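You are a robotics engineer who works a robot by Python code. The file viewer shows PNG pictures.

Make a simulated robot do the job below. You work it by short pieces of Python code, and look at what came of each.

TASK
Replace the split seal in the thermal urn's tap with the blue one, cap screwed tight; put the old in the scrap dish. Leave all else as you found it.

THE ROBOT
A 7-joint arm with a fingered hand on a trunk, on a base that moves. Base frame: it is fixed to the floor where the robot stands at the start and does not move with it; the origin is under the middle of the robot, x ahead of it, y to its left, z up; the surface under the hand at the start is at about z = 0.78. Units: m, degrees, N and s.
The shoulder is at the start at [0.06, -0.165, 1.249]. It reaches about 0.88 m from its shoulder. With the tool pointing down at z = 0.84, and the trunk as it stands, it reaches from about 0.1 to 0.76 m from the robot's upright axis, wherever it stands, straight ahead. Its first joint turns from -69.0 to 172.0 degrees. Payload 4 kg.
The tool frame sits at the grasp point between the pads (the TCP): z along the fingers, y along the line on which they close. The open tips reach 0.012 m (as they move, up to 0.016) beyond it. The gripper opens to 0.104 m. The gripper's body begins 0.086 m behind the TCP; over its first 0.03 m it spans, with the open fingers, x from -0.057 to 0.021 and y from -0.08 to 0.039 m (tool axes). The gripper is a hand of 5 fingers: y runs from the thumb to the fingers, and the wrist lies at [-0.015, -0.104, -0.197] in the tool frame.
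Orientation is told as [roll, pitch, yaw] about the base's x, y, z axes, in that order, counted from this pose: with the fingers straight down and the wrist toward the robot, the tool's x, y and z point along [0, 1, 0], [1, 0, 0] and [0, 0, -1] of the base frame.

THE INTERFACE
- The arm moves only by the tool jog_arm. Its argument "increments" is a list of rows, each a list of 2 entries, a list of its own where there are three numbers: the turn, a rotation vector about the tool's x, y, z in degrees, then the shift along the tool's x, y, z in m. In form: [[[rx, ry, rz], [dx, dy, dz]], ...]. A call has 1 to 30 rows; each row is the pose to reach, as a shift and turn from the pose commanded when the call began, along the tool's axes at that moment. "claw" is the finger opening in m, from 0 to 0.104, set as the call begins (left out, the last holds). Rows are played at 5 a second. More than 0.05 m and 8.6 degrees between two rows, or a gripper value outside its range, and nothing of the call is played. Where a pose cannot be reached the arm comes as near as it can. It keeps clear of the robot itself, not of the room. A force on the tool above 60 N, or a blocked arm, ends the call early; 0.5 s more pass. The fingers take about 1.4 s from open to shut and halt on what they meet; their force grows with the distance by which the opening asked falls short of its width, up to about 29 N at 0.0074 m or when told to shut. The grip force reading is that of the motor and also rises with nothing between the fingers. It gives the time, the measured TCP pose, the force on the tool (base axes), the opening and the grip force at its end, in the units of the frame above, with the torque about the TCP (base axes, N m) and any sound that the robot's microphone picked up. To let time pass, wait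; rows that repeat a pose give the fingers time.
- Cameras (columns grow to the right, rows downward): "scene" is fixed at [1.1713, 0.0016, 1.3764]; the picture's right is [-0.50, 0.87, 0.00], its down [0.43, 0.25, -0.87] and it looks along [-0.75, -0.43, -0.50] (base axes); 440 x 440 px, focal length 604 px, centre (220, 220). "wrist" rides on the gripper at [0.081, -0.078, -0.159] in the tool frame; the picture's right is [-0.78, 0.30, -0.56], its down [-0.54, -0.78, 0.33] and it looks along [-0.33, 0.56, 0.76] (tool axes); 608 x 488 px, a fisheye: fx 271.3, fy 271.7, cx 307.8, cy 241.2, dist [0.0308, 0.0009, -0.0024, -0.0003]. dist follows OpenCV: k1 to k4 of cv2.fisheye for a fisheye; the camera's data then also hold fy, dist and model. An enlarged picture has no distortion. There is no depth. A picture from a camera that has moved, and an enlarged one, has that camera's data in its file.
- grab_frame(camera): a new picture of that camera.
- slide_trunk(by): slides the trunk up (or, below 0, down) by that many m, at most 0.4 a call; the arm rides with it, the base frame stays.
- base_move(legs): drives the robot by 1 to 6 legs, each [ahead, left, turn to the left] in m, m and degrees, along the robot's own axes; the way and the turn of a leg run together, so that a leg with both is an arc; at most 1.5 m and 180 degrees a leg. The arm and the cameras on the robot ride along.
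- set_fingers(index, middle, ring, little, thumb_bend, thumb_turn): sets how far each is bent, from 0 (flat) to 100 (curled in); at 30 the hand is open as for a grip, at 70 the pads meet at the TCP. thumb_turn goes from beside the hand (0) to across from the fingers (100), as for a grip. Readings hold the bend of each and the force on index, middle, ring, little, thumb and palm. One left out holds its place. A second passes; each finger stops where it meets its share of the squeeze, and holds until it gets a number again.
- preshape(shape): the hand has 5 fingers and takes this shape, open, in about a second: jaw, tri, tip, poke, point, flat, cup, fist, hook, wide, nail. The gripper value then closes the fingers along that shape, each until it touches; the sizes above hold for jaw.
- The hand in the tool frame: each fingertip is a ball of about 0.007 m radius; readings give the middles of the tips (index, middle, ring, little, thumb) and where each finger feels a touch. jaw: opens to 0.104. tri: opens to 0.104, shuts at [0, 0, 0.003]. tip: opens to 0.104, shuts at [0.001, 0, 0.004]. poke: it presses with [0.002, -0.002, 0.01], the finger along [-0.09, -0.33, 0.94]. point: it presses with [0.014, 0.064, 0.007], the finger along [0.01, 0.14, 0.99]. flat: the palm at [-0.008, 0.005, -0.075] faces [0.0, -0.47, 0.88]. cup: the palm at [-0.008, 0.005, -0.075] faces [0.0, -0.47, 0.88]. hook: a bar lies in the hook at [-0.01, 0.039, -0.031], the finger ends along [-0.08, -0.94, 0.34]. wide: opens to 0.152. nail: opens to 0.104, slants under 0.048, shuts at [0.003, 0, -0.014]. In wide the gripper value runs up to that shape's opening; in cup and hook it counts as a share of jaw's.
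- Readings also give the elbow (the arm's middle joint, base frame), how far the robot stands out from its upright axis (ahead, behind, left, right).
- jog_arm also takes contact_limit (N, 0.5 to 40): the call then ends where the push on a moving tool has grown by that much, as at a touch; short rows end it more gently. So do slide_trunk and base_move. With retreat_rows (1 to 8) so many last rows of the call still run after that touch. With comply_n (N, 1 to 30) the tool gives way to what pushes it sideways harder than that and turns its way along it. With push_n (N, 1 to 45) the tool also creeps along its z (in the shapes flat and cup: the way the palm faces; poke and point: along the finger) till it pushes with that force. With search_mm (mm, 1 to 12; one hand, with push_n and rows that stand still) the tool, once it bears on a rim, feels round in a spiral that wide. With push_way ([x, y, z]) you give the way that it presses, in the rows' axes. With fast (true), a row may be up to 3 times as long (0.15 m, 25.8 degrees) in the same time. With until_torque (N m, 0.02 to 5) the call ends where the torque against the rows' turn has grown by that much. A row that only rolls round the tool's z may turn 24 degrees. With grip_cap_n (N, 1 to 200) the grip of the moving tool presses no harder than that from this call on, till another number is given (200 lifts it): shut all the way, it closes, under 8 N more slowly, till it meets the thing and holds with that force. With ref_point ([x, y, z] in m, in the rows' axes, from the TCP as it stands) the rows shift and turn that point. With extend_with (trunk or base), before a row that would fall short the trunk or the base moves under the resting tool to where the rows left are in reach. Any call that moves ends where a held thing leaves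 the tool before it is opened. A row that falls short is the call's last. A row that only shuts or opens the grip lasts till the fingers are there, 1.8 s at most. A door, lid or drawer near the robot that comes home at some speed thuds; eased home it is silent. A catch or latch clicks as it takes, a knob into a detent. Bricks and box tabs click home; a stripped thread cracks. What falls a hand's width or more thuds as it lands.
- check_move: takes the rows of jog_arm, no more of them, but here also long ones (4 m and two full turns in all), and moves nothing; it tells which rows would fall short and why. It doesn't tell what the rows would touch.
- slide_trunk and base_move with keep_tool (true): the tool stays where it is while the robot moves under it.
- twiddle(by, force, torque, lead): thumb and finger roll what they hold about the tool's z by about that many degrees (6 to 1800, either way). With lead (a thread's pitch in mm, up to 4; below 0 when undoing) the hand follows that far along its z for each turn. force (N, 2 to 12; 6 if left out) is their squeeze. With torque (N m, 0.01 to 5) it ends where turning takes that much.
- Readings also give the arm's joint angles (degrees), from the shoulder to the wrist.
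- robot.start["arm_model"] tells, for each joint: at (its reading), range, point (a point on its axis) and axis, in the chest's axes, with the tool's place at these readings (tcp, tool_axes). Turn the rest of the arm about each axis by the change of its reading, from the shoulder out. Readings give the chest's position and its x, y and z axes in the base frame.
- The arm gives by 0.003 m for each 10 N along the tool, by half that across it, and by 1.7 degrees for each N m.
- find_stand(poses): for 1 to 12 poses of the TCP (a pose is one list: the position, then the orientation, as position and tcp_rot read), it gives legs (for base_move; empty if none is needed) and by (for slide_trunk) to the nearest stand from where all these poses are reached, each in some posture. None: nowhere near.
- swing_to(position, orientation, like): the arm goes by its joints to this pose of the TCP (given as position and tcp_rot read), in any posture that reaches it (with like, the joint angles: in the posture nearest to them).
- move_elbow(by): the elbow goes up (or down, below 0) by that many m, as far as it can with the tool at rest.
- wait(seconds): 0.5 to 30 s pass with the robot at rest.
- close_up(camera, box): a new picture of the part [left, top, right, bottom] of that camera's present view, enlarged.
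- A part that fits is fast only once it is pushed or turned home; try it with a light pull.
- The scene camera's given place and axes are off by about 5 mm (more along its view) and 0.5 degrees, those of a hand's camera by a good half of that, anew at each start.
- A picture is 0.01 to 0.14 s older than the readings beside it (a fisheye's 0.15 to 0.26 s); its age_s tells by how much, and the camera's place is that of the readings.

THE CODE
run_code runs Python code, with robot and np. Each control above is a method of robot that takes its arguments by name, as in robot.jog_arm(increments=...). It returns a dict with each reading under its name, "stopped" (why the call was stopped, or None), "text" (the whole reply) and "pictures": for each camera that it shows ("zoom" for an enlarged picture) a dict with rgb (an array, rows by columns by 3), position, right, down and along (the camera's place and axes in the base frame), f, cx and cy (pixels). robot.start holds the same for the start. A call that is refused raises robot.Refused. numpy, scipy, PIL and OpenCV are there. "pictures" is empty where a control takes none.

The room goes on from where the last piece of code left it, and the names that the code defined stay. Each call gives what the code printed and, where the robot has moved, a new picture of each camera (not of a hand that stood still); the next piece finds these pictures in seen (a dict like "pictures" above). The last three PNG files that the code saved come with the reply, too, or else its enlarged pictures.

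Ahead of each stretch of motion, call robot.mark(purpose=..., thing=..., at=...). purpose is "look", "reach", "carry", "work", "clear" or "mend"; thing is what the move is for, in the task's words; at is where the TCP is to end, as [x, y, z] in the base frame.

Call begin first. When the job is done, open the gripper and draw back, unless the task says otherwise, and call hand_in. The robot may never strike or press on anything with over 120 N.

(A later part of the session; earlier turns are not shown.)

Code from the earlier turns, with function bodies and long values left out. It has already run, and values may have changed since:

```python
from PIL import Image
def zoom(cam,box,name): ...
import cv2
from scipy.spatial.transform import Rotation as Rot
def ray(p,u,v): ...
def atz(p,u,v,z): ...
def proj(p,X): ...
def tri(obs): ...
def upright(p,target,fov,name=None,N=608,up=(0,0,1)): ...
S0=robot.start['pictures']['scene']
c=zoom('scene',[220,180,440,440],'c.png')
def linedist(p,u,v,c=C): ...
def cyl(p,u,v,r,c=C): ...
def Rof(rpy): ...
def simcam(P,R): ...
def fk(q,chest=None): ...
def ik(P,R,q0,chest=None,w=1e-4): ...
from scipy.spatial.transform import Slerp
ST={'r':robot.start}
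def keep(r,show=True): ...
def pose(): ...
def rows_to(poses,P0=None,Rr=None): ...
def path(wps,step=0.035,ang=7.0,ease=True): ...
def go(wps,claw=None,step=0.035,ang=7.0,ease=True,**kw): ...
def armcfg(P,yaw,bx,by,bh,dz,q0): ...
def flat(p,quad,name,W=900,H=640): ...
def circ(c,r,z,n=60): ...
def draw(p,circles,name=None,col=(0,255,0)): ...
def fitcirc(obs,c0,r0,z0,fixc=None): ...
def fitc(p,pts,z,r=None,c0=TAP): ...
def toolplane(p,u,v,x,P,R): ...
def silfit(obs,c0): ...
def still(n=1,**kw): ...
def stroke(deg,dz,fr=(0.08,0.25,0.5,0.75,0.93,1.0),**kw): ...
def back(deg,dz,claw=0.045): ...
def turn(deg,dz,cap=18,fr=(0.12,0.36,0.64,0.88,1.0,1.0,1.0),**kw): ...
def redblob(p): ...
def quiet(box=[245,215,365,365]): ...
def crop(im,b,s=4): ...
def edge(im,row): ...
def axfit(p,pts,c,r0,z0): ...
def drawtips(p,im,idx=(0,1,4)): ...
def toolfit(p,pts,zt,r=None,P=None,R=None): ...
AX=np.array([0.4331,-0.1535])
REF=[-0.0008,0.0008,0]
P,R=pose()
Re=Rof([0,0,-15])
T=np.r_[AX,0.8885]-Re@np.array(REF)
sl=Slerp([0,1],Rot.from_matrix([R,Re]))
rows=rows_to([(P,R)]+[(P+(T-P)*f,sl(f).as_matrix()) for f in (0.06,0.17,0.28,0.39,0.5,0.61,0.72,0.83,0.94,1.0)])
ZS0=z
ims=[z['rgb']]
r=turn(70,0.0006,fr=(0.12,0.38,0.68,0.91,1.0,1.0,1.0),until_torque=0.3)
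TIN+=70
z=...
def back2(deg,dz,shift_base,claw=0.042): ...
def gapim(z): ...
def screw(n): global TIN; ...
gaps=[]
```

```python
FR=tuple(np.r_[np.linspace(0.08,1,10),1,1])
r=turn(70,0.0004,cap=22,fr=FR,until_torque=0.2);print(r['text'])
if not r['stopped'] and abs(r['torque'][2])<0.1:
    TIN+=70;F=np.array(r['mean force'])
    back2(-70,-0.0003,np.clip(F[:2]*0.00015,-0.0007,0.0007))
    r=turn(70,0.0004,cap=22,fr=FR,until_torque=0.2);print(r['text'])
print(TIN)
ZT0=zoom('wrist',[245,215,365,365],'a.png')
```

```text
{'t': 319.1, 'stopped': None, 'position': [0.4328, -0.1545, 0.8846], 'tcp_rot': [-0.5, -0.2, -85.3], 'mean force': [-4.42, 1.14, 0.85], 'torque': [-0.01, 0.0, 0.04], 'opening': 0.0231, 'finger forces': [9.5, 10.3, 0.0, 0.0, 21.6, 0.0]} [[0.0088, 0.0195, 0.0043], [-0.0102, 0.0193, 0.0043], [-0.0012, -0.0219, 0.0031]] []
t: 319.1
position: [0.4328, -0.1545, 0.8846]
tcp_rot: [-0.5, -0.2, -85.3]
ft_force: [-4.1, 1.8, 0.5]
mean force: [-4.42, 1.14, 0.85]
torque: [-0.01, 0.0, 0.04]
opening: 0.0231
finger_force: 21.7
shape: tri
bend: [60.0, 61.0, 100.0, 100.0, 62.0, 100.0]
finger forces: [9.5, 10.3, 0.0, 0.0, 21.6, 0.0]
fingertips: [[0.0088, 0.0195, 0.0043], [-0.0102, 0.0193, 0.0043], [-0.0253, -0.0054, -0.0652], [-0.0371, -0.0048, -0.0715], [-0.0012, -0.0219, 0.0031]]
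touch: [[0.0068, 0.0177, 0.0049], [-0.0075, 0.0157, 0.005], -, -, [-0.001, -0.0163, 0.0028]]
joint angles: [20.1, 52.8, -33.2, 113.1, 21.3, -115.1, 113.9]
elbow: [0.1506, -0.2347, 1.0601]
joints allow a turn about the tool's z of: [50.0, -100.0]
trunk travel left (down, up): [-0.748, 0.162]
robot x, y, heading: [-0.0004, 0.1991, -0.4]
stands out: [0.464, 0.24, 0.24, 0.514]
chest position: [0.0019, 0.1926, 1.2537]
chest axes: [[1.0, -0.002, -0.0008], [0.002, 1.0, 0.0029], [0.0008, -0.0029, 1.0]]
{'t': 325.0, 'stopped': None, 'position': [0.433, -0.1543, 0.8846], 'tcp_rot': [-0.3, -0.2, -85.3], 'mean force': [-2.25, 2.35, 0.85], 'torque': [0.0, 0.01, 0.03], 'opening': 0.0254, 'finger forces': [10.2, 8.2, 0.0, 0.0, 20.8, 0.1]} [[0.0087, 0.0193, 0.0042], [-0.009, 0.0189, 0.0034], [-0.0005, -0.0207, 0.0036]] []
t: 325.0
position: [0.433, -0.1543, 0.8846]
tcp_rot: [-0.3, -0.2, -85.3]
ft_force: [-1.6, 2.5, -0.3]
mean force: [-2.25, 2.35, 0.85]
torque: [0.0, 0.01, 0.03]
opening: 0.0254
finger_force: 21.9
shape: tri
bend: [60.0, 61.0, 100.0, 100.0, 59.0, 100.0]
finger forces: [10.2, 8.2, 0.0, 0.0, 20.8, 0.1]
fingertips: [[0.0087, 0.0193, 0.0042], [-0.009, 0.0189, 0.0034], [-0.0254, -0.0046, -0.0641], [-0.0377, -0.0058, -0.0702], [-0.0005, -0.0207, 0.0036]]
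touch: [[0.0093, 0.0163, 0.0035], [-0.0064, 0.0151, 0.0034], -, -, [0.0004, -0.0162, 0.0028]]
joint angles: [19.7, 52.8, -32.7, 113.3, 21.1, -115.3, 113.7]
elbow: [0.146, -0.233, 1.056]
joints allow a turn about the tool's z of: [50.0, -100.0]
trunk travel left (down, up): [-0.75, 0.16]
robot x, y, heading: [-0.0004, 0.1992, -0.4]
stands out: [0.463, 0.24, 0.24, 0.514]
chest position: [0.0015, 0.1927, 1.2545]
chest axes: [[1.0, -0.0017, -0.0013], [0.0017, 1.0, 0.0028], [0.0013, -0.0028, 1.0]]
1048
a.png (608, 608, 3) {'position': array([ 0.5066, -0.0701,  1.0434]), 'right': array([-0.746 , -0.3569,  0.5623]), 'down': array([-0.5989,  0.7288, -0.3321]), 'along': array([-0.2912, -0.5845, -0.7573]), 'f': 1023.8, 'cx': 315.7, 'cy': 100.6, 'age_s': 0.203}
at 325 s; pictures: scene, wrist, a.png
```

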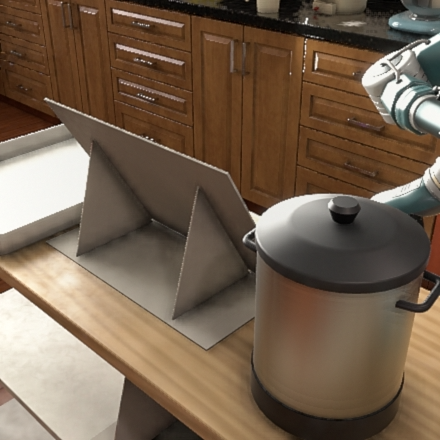

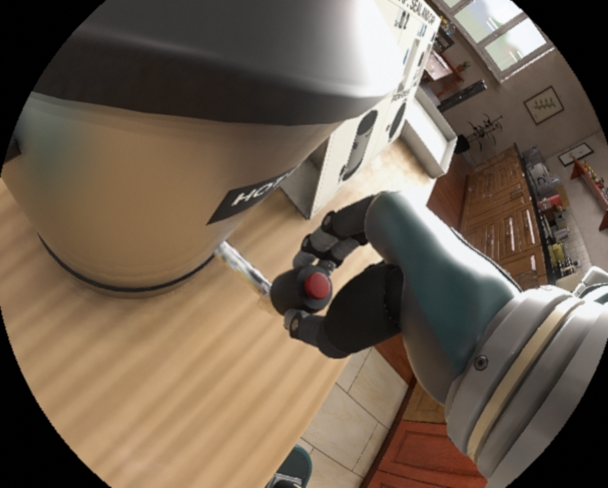

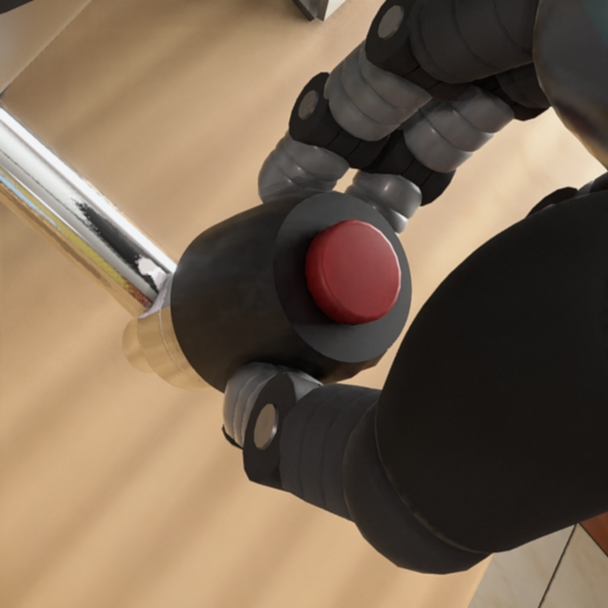

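```python
TIN=1118;gaps=[]
for k in range(3):
    F=np.array(r['mean force'])
    back2(-70,-0.0004,np.clip(F[:2]*0.00015,-0.0007,0.0007));gaps.append(crop(quiet()['rgb'],(105,220,245,410),4))
    r=turn(70,0.0004,cap=22,fr=FR,until_torque=0.2)
    if r['stopped'] or abs(r['torque'][2])>0.1:print(r['text']);break
    TIN+=70
print(TIN)
Image.fromarray(np.hstack(gaps)).save('a.png')
```

```text
{'t': 330.4, 'stopped': 'stopped in row 7: the torque grew by the amount asked; the commanded pose is now the measured one', 'position': [0.432, -0.1557, 0.8855], 'tcp_rot': [-0.3, -0.1, -50.2], 'mean force': None, 'torque': [-0.02, -0.06, 0.28], 'opening': 0.0234, 'finger forces': [10.5, 10.6, 0.0, 0.0, 22.9, 0.0]} [[0.0099, 0.0205, 0.005], [-0.0091, 0.0196, 0.0037], [-0.0016, -0.0202, 0.0021]] []
t: 330.4
position: [0.432, -0.1557, 0.8855]
tcp_rot: [-0.3, -0.1, -50.2]
ft_force: [-0.9, -1.4, -0.4]
torque: [-0.02, -0.06, 0.28]
opening: 0.0234
finger_force: 22.1
shape: tri
bend: [60.0, 60.0, 100.0, 100.0, 59.0, 100.0]
finger forces: [10.5, 10.6, 0.0, 0.0, 22.9, 0.0]
fingertips: [[0.0099, 0.0205, 0.005], [-0.0091, 0.0196, 0.0037], [-0.025, -0.0049, -0.065], [-0.0362, -0.0045, -0.0702], [-0.0016, -0.0202, 0.0021]]
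touch: [[0.0083, 0.0154, 0.0042], [-0.0079, 0.016, 0.0035], -, -, [-0.0008, -0.0157, 0.0028]]
joint angles: [11.3, 67.2, -33.1, 121.7, 22.9, -87.8, 94.0]
elbow: [0.1039, -0.2761, 1.1185]
joints allow a turn about the tool's z of: [80.0, -60.0]
trunk travel left (down, up): [-0.75, 0.16]
robot x, y, heading: [-0.0004, 0.1991, -0.4]
stands out: [0.478, 0.24, 0.24, 0.558]
chest position: [0.002, 0.1909, 1.2551]
chest axes: [[1.0, -0.0019, -0.0012], [0.0019, 1.0, 0.0039], [0.0012, -0.0039, 1.0]]
stopped in row 7: the torque grew by the amount asked; the commanded pose is now the measured one
1118
at 330 s; pictures: scene, wrist, a.png
```

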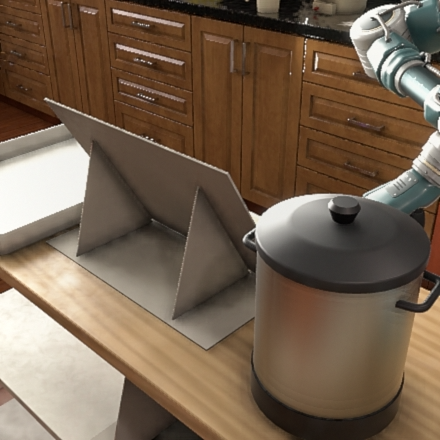

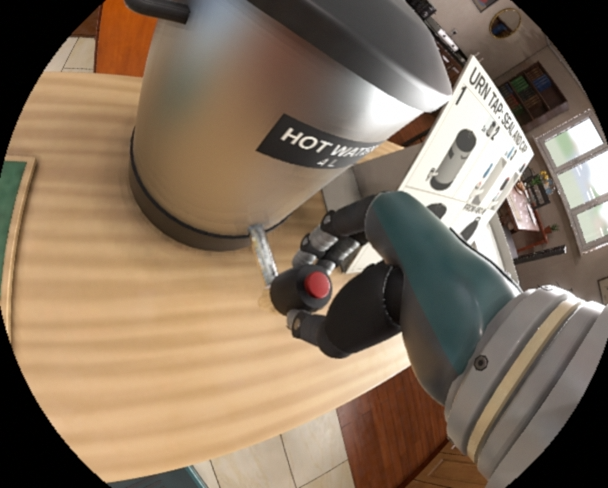

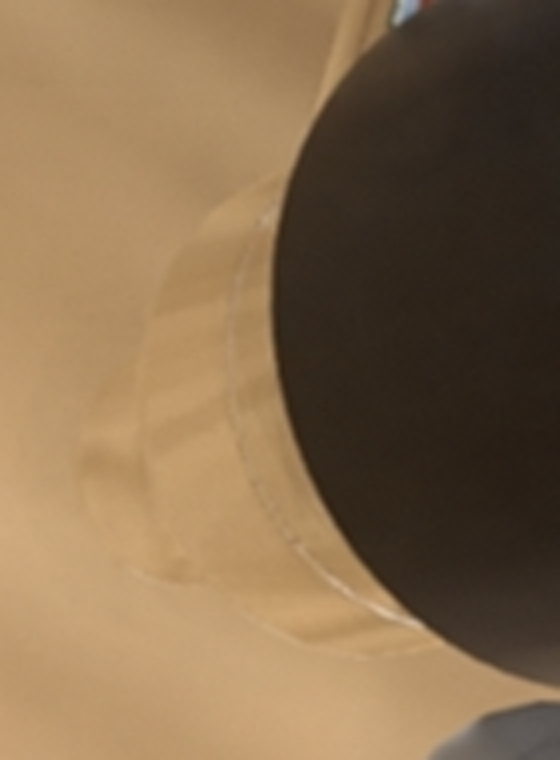

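```python
za0=quiet([280,250,350,320])
r=keep(robot.jog_arm(increments=[[[0,0,a],[0,0,0]] for a in (1,2,3,4,5,6,6,6)],ref_point=REF,until_torque=0.13));print(r['text'])
za1=quiet([280,250,350,320])
Image.fromarray(np.hstack([za0['rgb'],za1['rgb']])).save('a.png')
```

```text
{'t': 332.5, 'stopped': None, 'position': [0.4315, -0.1557, 0.8856], 'tcp_rot': [-0.3, -0.2, -55.7], 'ft_force': [-1.5, -2.8, 0.2], 'torque': [-0.06, 0.01, 0.36], 'opening': 0.023, 'finger_force': 21.8, 'finger forces': [12.4, 10.1, 0.0, 0.1, 23.5, 0.0], 'joint angles': [12.4, 64.7, -32.9, 121.0, 22.2, -92.9, 97.1], 'elbow': [0.1065, -0.2687, 1.1049]}
t: 332.5
position: [0.4315, -0.1557, 0.8856]
tcp_rot: [-0.3, -0.2, -55.7]
ft_force: [-1.5, -2.8, 0.2]
mean force: [-1.33, -2.27, -0.07]
torque: [-0.06, 0.01, 0.36]
opening: 0.023
finger_force: 21.8
shape: tri
bend: [60.0, 60.0, 100.0, 100.0, 59.0, 100.0]
finger forces: [12.4, 10.1, 0.0, 0.1, 23.5, 0.0]
fingertips: [[0.0099, 0.0205, 0.005], [-0.0101, 0.0189, 0.0039], [-0.0249, -0.0031, -0.0645], [-0.0362, -0.0045, -0.0702], [-0.0017, -0.0208, 0.0033]]
touch: [[0.0081, 0.016, 0.0037], [-0.0077, 0.0151, 0.0044], -, -, [0.0011, -0.0158, 0.0031]]
joint angles: [12.4, 64.7, -32.9, 121.0, 22.2, -92.9, 97.1]
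elbow: [0.1065, -0.2687, 1.1049]
joints allow a turn about the tool's z of: [80.0, -70.0]
trunk travel left (down, up): [-0.75, 0.16]
robot x, y, heading: [-0.0003, 0.1991, -0.4]
stands out: [0.475, 0.24, 0.24, 0.552]
chest position: [0.0021, 0.1907, 1.2551]
chest axes: [[1.0, -0.0016, -0.0012], [0.0017, 1.0, 0.004], [0.0012, -0.004, 1.0]]
at 333 s; pictures: scene, wrist, a.png
```

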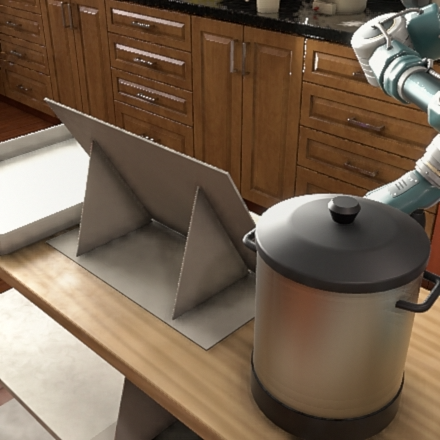

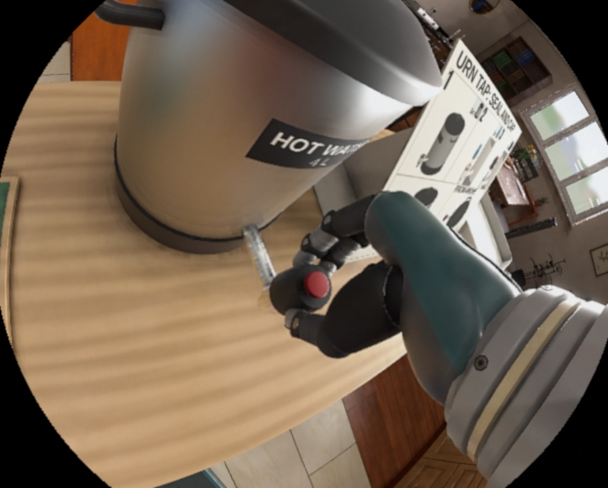

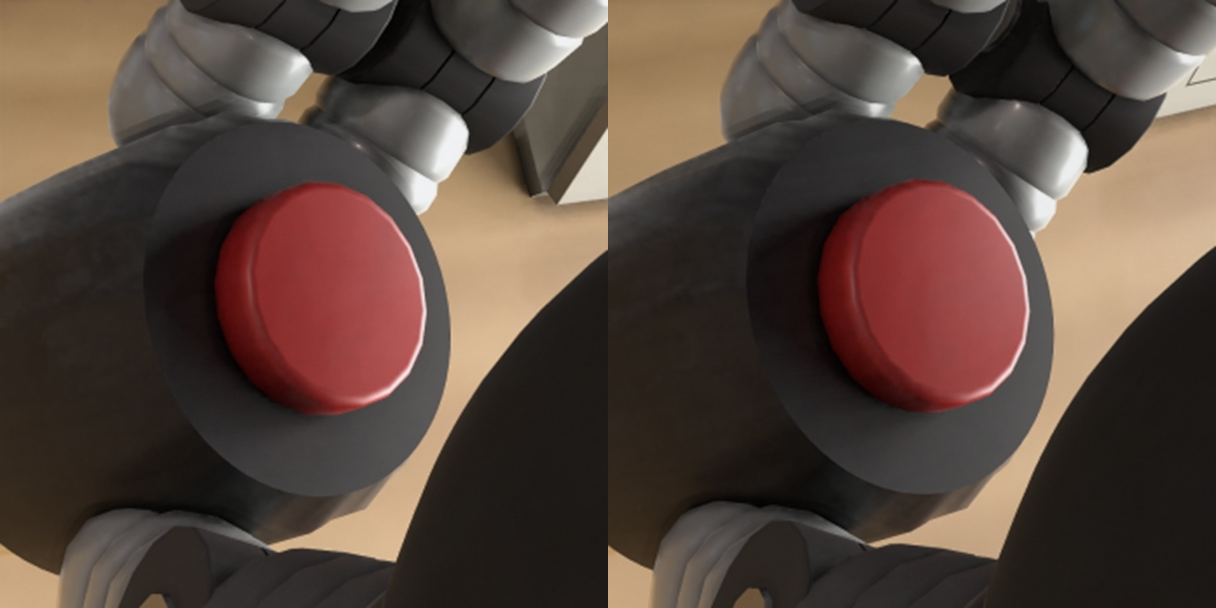

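```python
from scipy.ndimage import map_coordinates
def facet(p,z=0.9035,ang=None):
    im=p['rgb'].astype(float);red=im[...,0]-0.5*(im[...,1]+im[...,2])
    u,_=redblob(p);c0=atz(p,u[0],u[1],z-0.0015)[:2]
    toward=np.arctan2(*(p['position'][:2]-c0)[::-1])
    th=toward+np.pi+np.radians(np.arange(-75,75,1.0));rr=np.linspace(0.006,0.0125,260);out=[]
    for t in th:
        X=np.c_[c0[0]+rr*np.cos(t),c0[1]+rr*np.sin(t),np.full(len(rr),z)];m=proj(p,X)
        g=map_coordinates(im[...,0],[m[:,1],m[:,0]],order=3);d=-np.gradient(cv2.GaussianBlur(g[None],(0,0),4)[0]);i=np.argmax(d[15:-15])+15
        w=np.maximum(d[i-10:i+11],0)**2;out.append((rr[i-10:i+11]*w).sum()/w.sum())
    out=np.array(out);res=out-np.polyval(np.polyfit(th-th.mean(),out,5),th-th.mean())
    return {n:(round(abs((res*np.exp(-1j*n*th)).mean())*2e6),round(float(np.degrees(-np.angle((res*np.exp(-1j*n*th)).mean()))/n%(360/n)),1)) for n in (12,14,16,18,20,24,28,32)}
print(facet(za0));print(facet(za1))
for k in range(3):print(facet(quiet([295,262,340,307])))
```

```text
{12: (6, 26.6), 14: (7, 20.7), 16: (4, 16.4), 18: (11, 5.5), 20: (31, 3.3), 24: (3, 12.1), 28: (1, 8.0), 32: (4, 11.0)}
{12: (9, 17.3), 14: (8, 12.4), 16: (2, 5.9), 18: (12, 18.2), 20: (32, 14.9), 24: (6, 6.2), 28: (2, 11.7), 32: (2, 6.0)}
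{12: (6, 20.3), 14: (9, 13.7), 16: (4, 8.7), 18: (11, 19.0), 20: (31, 14.9), 24: (2, 5.9), 28: (1, 3.4), 32: (4, 4.8)}
{12: (6, 20.1), 14: (9, 13.8), 16: (4, 8.7), 18: (10, 19.0), 20: (31, 14.9), 24: (2, 6.2), 28: (1, 2.6), 32: (4, 4.9)}
{12: (7, 19.8), 14: (8, 13.6), 16: (2, 5.3), 18: (13, 18.6), 20: (26, 15.0), 24: (2, 9.2), 28: (1, 6.1), 32: (4, 4.7)}
at 333 s; pictures: 299_zoom.png, 300_zoom.png, 301_zoom.png
```

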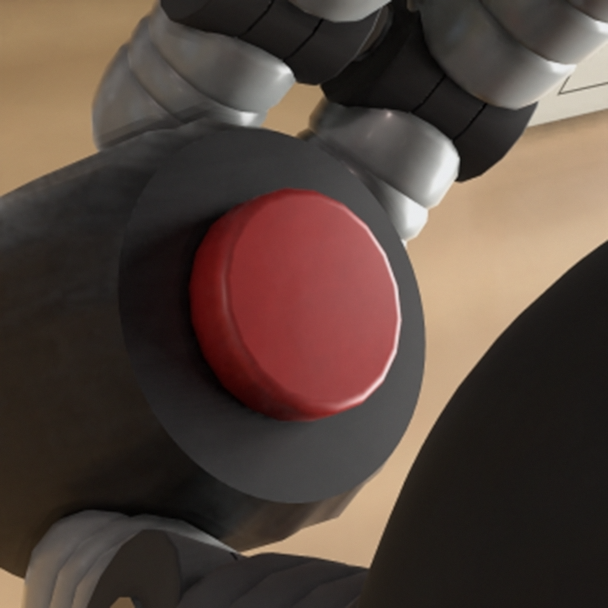

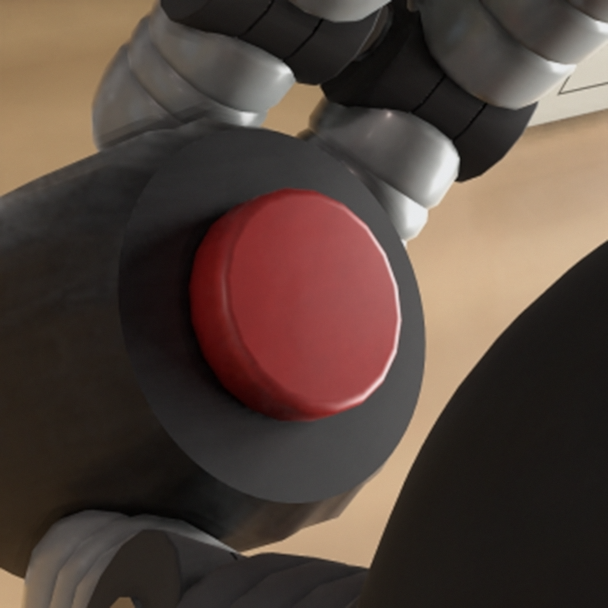

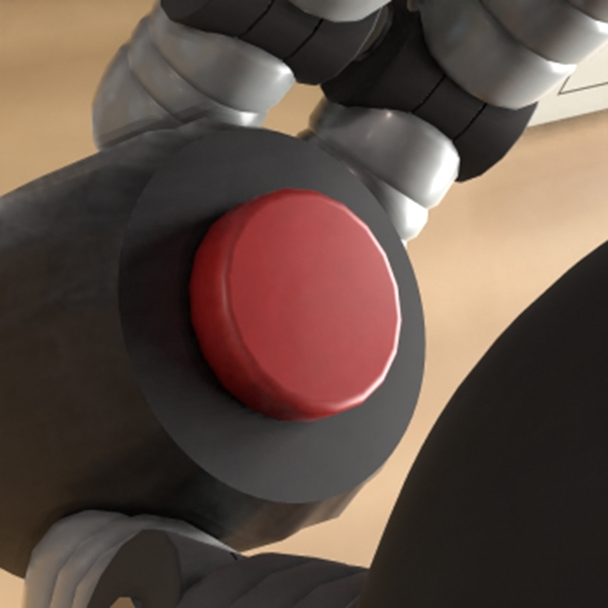

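```python
P,R=pose();s=R.T@np.array([-0.0002,-0.0003,0])
r=keep(robot.jog_arm(increments=[[[0,0,a],s.tolist()] for a in (1.5,3,4.5,6,7.5,9,10.5,12,12,12)],ref_point=REF,until_torque=0.19,grip_cap_n=27));print(r['text'])
za2=quiet([280,250,350,320]);print(facet(za2))
```

```text
{'t': 333.7, 'stopped': 'stopped in row 4: the torque grew by the amount asked; the commanded pose is now the measured one', 'position': [0.4316, -0.1553, 0.8865], 'tcp_rot': [-0.4, -0.1, -58.1], 'ft_force': [-2.1, -1.1, -0.5], 'torque': [0.0, -0.04, 0.46], 'opening': 0.0229, 'finger_force': 26.4, 'finger forces': [15.2, 12.2, 0.0, 0.1, 28.7, 0.1], 'joint angles': [13.0, 63.5, -32.7, 120.5, 21.9, -95.0, 98.1], 'elbow': [0.1105, -0.2688, 1.1015]}
t: 333.7
position: [0.4316, -0.1553, 0.8865]
tcp_rot: [-0.4, -0.1, -58.1]
ft_force: [-2.1, -1.1, -0.5]
torque: [0.0, -0.04, 0.46]
opening: 0.0229
finger_force: 26.4
shape: tri
bend: [60.0, 61.0, 100.0, 100.0, 59.0, 100.0]
finger forces: [15.2, 12.2, 0.0, 0.1, 28.7, 0.1]
fingertips: [[0.0076, 0.0198, 0.0043], [-0.0093, 0.0193, 0.0037], [-0.0249, -0.0031, -0.0645], [-0.0362, -0.0045, -0.0702], [-0.0028, -0.0214, 0.0035]]
touch: [[0.0063, 0.0158, 0.0044], [-0.0077, 0.0144, 0.0046], -, -, [-0.0012, -0.0167, 0.0026]]
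joint angles: [13.0, 63.5, -32.7, 120.5, 21.9, -95.0, 98.1]
elbow: [0.1105, -0.2688, 1.1015]
joints allow a turn about the tool's z of: [70.0, -70.0]
trunk travel left (down, up): [-0.75, 0.16]
robot x, y, heading: [-0.0004, 0.1992, -0.4]
stands out: [0.473, 0.24, 0.24, 0.548]
chest position: [0.0021, 0.1911, 1.2551]
chest axes: [[1.0, -0.0016, -0.0012], [0.0016, 1.0, 0.0037], [0.0012, -0.0037, 1.0]]
stopped in row 4: the torque grew by the amount asked; the commanded pose is now the measured one
{12: (9, 22.0), 14: (10, 14.4), 16: (5, 5.3), 18: (17, 19.2), 20: (29, 15.1), 24: (4, 5.2), 28: (4, 10.1), 32: (5, 3.6)}
at 334 s; pictures: scene, wrist, 303_zoom.png
```

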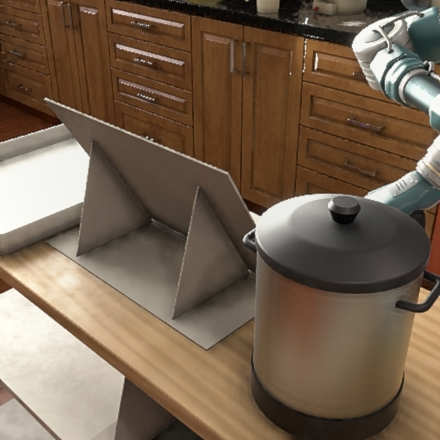

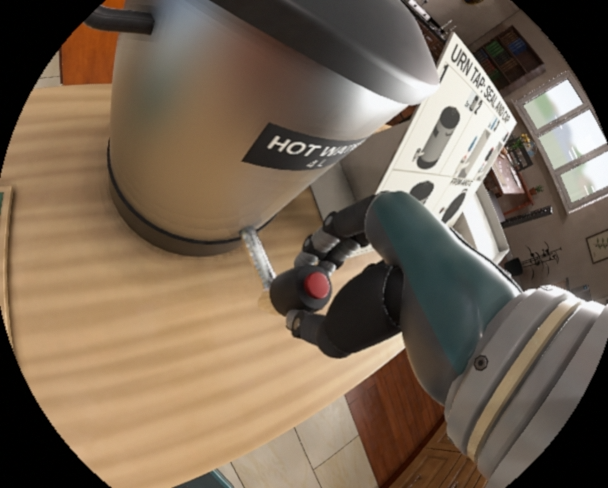

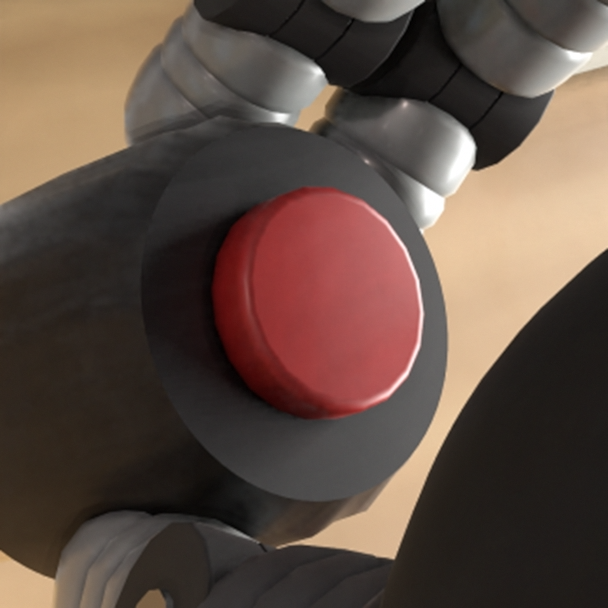

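```python
robot.mark(purpose='clear',thing="tap's cap",at=[0.375,-0.11,0.985])
r=keep(robot.jog_arm(increments=[[[0,0,0],[0,0,0]]],claw=0.05,grip_cap_n=200))
print(facet(quiet([280,250,350,320])))
P,R=pose()
wp=[(P+[-0.001,0.001,0.035],R),([0.375,-0.11,0.985],[0,0,-35])]
t=robot.check_move(increments=path(wp,step=0.025))['text'];print(t)
if 'every row' in t:
    r=go(wp,step=0.025,claw=0.06)
    W=r['pictures']['wrist']
    u=proj(W,[0.433,-0.154,0.875]);zf1=zoom('wrist',[int(u[0])-40,int(u[1])-40,int(u[0])+40,int(u[1])+40],'a.png')
    draw(zf1,[((0.433,-0.1545),0.0151,0.9003),((0.433,-0.1545),0.0175,0.8667)],'a.png')
    print(proj(W,[0.63,0.26,0.81]))
    cf=zoom('scene',[0,0,440,440],'c.png');Image.fromarray(np.hstack([S0['rgb'],cf['rgb']])).save('c.png')
```

```text
{'t': 335.4, 'stopped': None, 'position': [0.4319, -0.1554, 0.8868], 'tcp_rot': [-0.4, -0.1, -59.0], 'ft_force': [-0.4, 0.6, 0.5], 'torque': [-0.01, 0.01, 0.03], 'opening': 0.0503, 'finger_force': 0.1, 'finger forces': [0.0, 0.0, 0.0, 0.1, 0.0, 0.0], 'joint angles': [13.2, 63.1, -32.7, 120.3, 21.9, -95.8, 98.6], 'elbow': [0.1124, -0.2707, 1.1011]}
{12: (8, 21.2), 14: (8, 15.3), 16: (2, 6.0), 18: (15, 19.6), 20: (32, 15.3), 24: (3, 5.2), 28: (2, 11.3), 32: (4, 4.0)}
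every row is in reach
fingertips at the last pose, as now bent (base frame): [[0.405, -0.121, 0.98], [0.395, -0.135, 0.98], [0.354, -0.126, 1.04], [0.346, -0.135, 1.046], [0.346, -0.09, 0.98]]
{'t': 338.1, 'stopped': None, 'position': [0.3728, -0.1113, 0.9833], 'tcp_rot': [-0.2, -0.1, -35.2], 'ft_force': [0.1, 0.5, -0.2], 'torque': [0.0, -0.01, 0.01], 'opening': 0.0589, 'finger_force': 0.0, 'finger forces': [0.1, 0.0, 0.1, 0.1, 0.1, 0.0], 'joint angles': [6.0, 85.8, -23.5, 143.1, 36.0, -84.9, 94.3], 'elbow': [0.0796, -0.3042, 1.2285]}
Traceback (most recent call last):
  File "code75", line 9, in <module>
    W=r['pictures']['wrist']
      ~~~~~~~~~~~~~^^^^^^^^^
KeyError: 'wrist'
at 338 s; pictures: scene, wrist, 306_zoom.png
```

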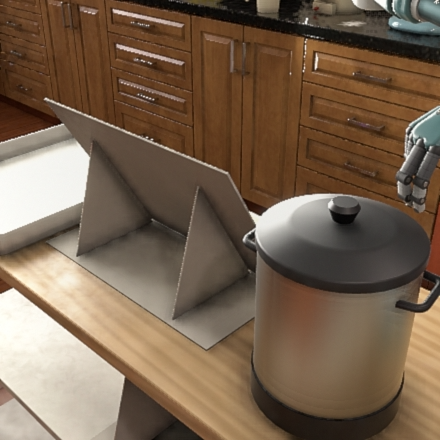

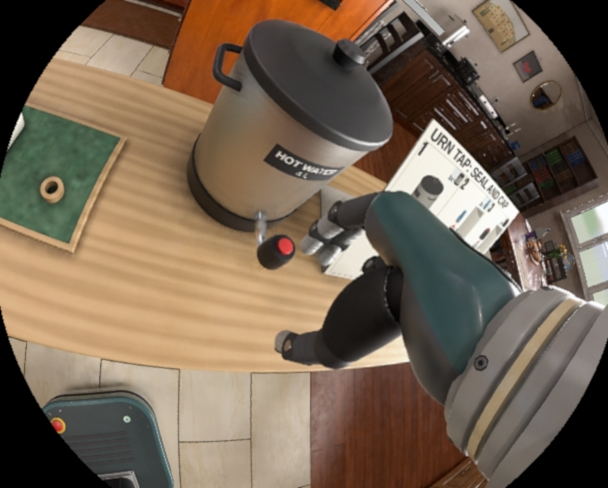

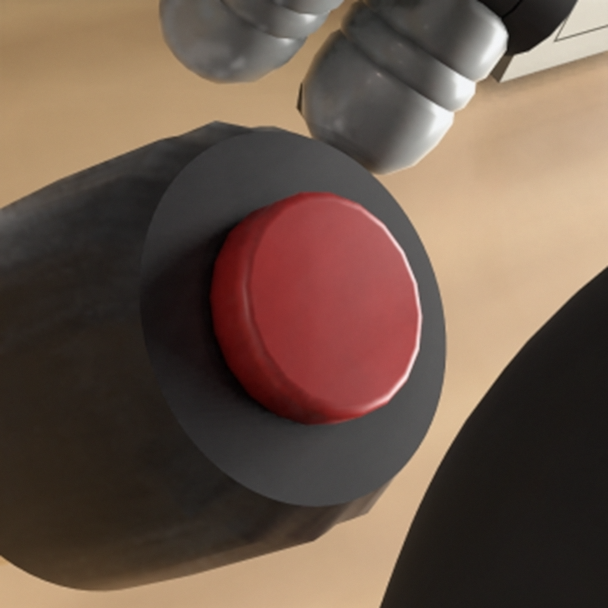

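```python
zf1=zoom('wrist',[235,205,315,285],'a.png')
u,_=redblob(zf1);X=atz(zf1,u[0],u[1],0.903);print('button',X)
cf=zoom('scene',[220,180,440,440],'c.png');Image.fromarray(np.hstack([c['rgb'],cf['rgb']])).save('c.png')
k0,k1=atz(c,277,42,1.062),atz(cf,279,36,1.062);C0=np.array([0.596,-0.177]);C1=C0+(k1-k0)[:2]
a=lambda c_,t_:np.degrees(np.arctan2(*(c_-t_)[::-1]))
print('urn shift',(k1-k0)[:2],'turn',a(C1,X[:2])-a(C0,np.array([0.4455,-0.1335])))
zoom('wrist',[0,90,150,260],'b.png');
```

```text
a.png (608, 608, 3) {'position': array([0.3556, 0.0003, 1.1418]), 'right': array([-0.2043, -0.8029,  0.5601]), 'down': array([-0.9434,  0.0087, -0.3315]), 'along': array([ 0.2613, -0.5962, -0.7592]), 'f': 2002.3, 'cx': 554.2, 'cy': 274.2, 'age_s': 0.218}
button [ 0.4322 -0.1548  0.903 ]
c.png (440, 440, 3) {'position': array([1.1713, 0.0016, 1.3764]), 'right': array([-0.4952,  0.8688,  0.    ]), 'down': array([ 0.4309,  0.2456, -0.8683]), 'along': array([-0.7544, -0.43  , -0.496 ]), 'f': 1022.9, 'cx': 67.7, 'cy': 67.7, 'age_s': 0.097}
urn shift [-0.0086 -0.0017] turn 7.363812939483113
b.png (608, 608, 3) {'position': array([0.3556, 0.0003, 1.1418]), 'right': array([-0.2043, -0.8029,  0.5601]), 'down': array([-0.9434,  0.0087, -0.3315]), 'along': array([ 0.2613, -0.5962, -0.7592]), 'f': 268.6, 'cx': 575.7, 'cy': 575.7, 'age_s': 0.218}
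at 338 s; pictures: a.png, c.png, b.png
```

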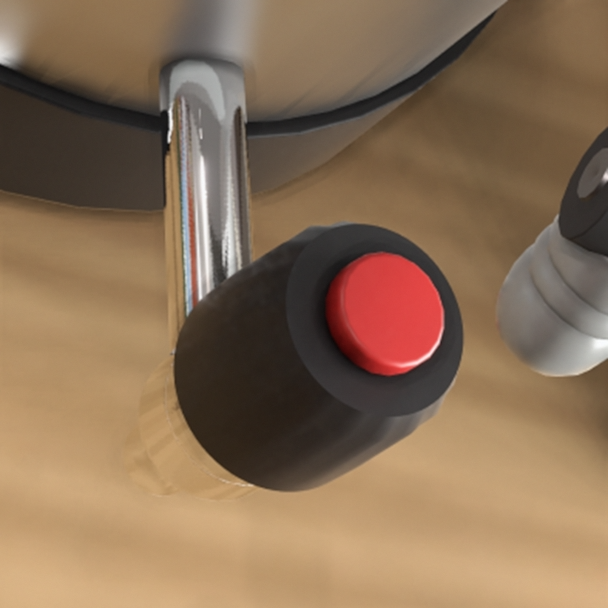

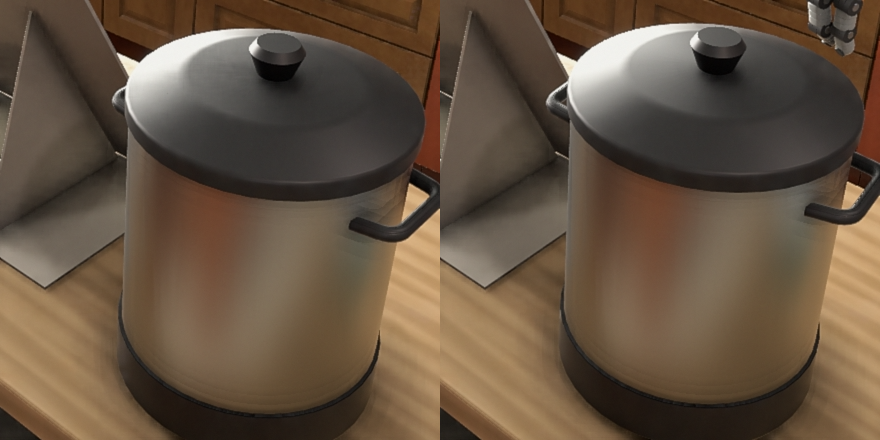

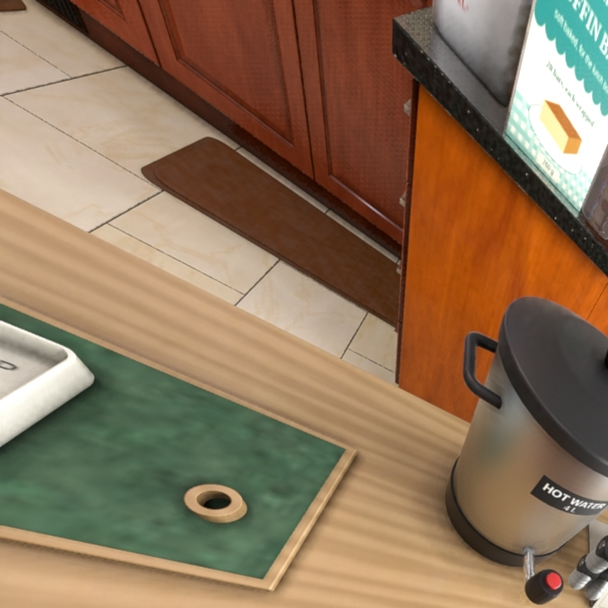

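Request:
hand_in()

```text
Handed in.
```

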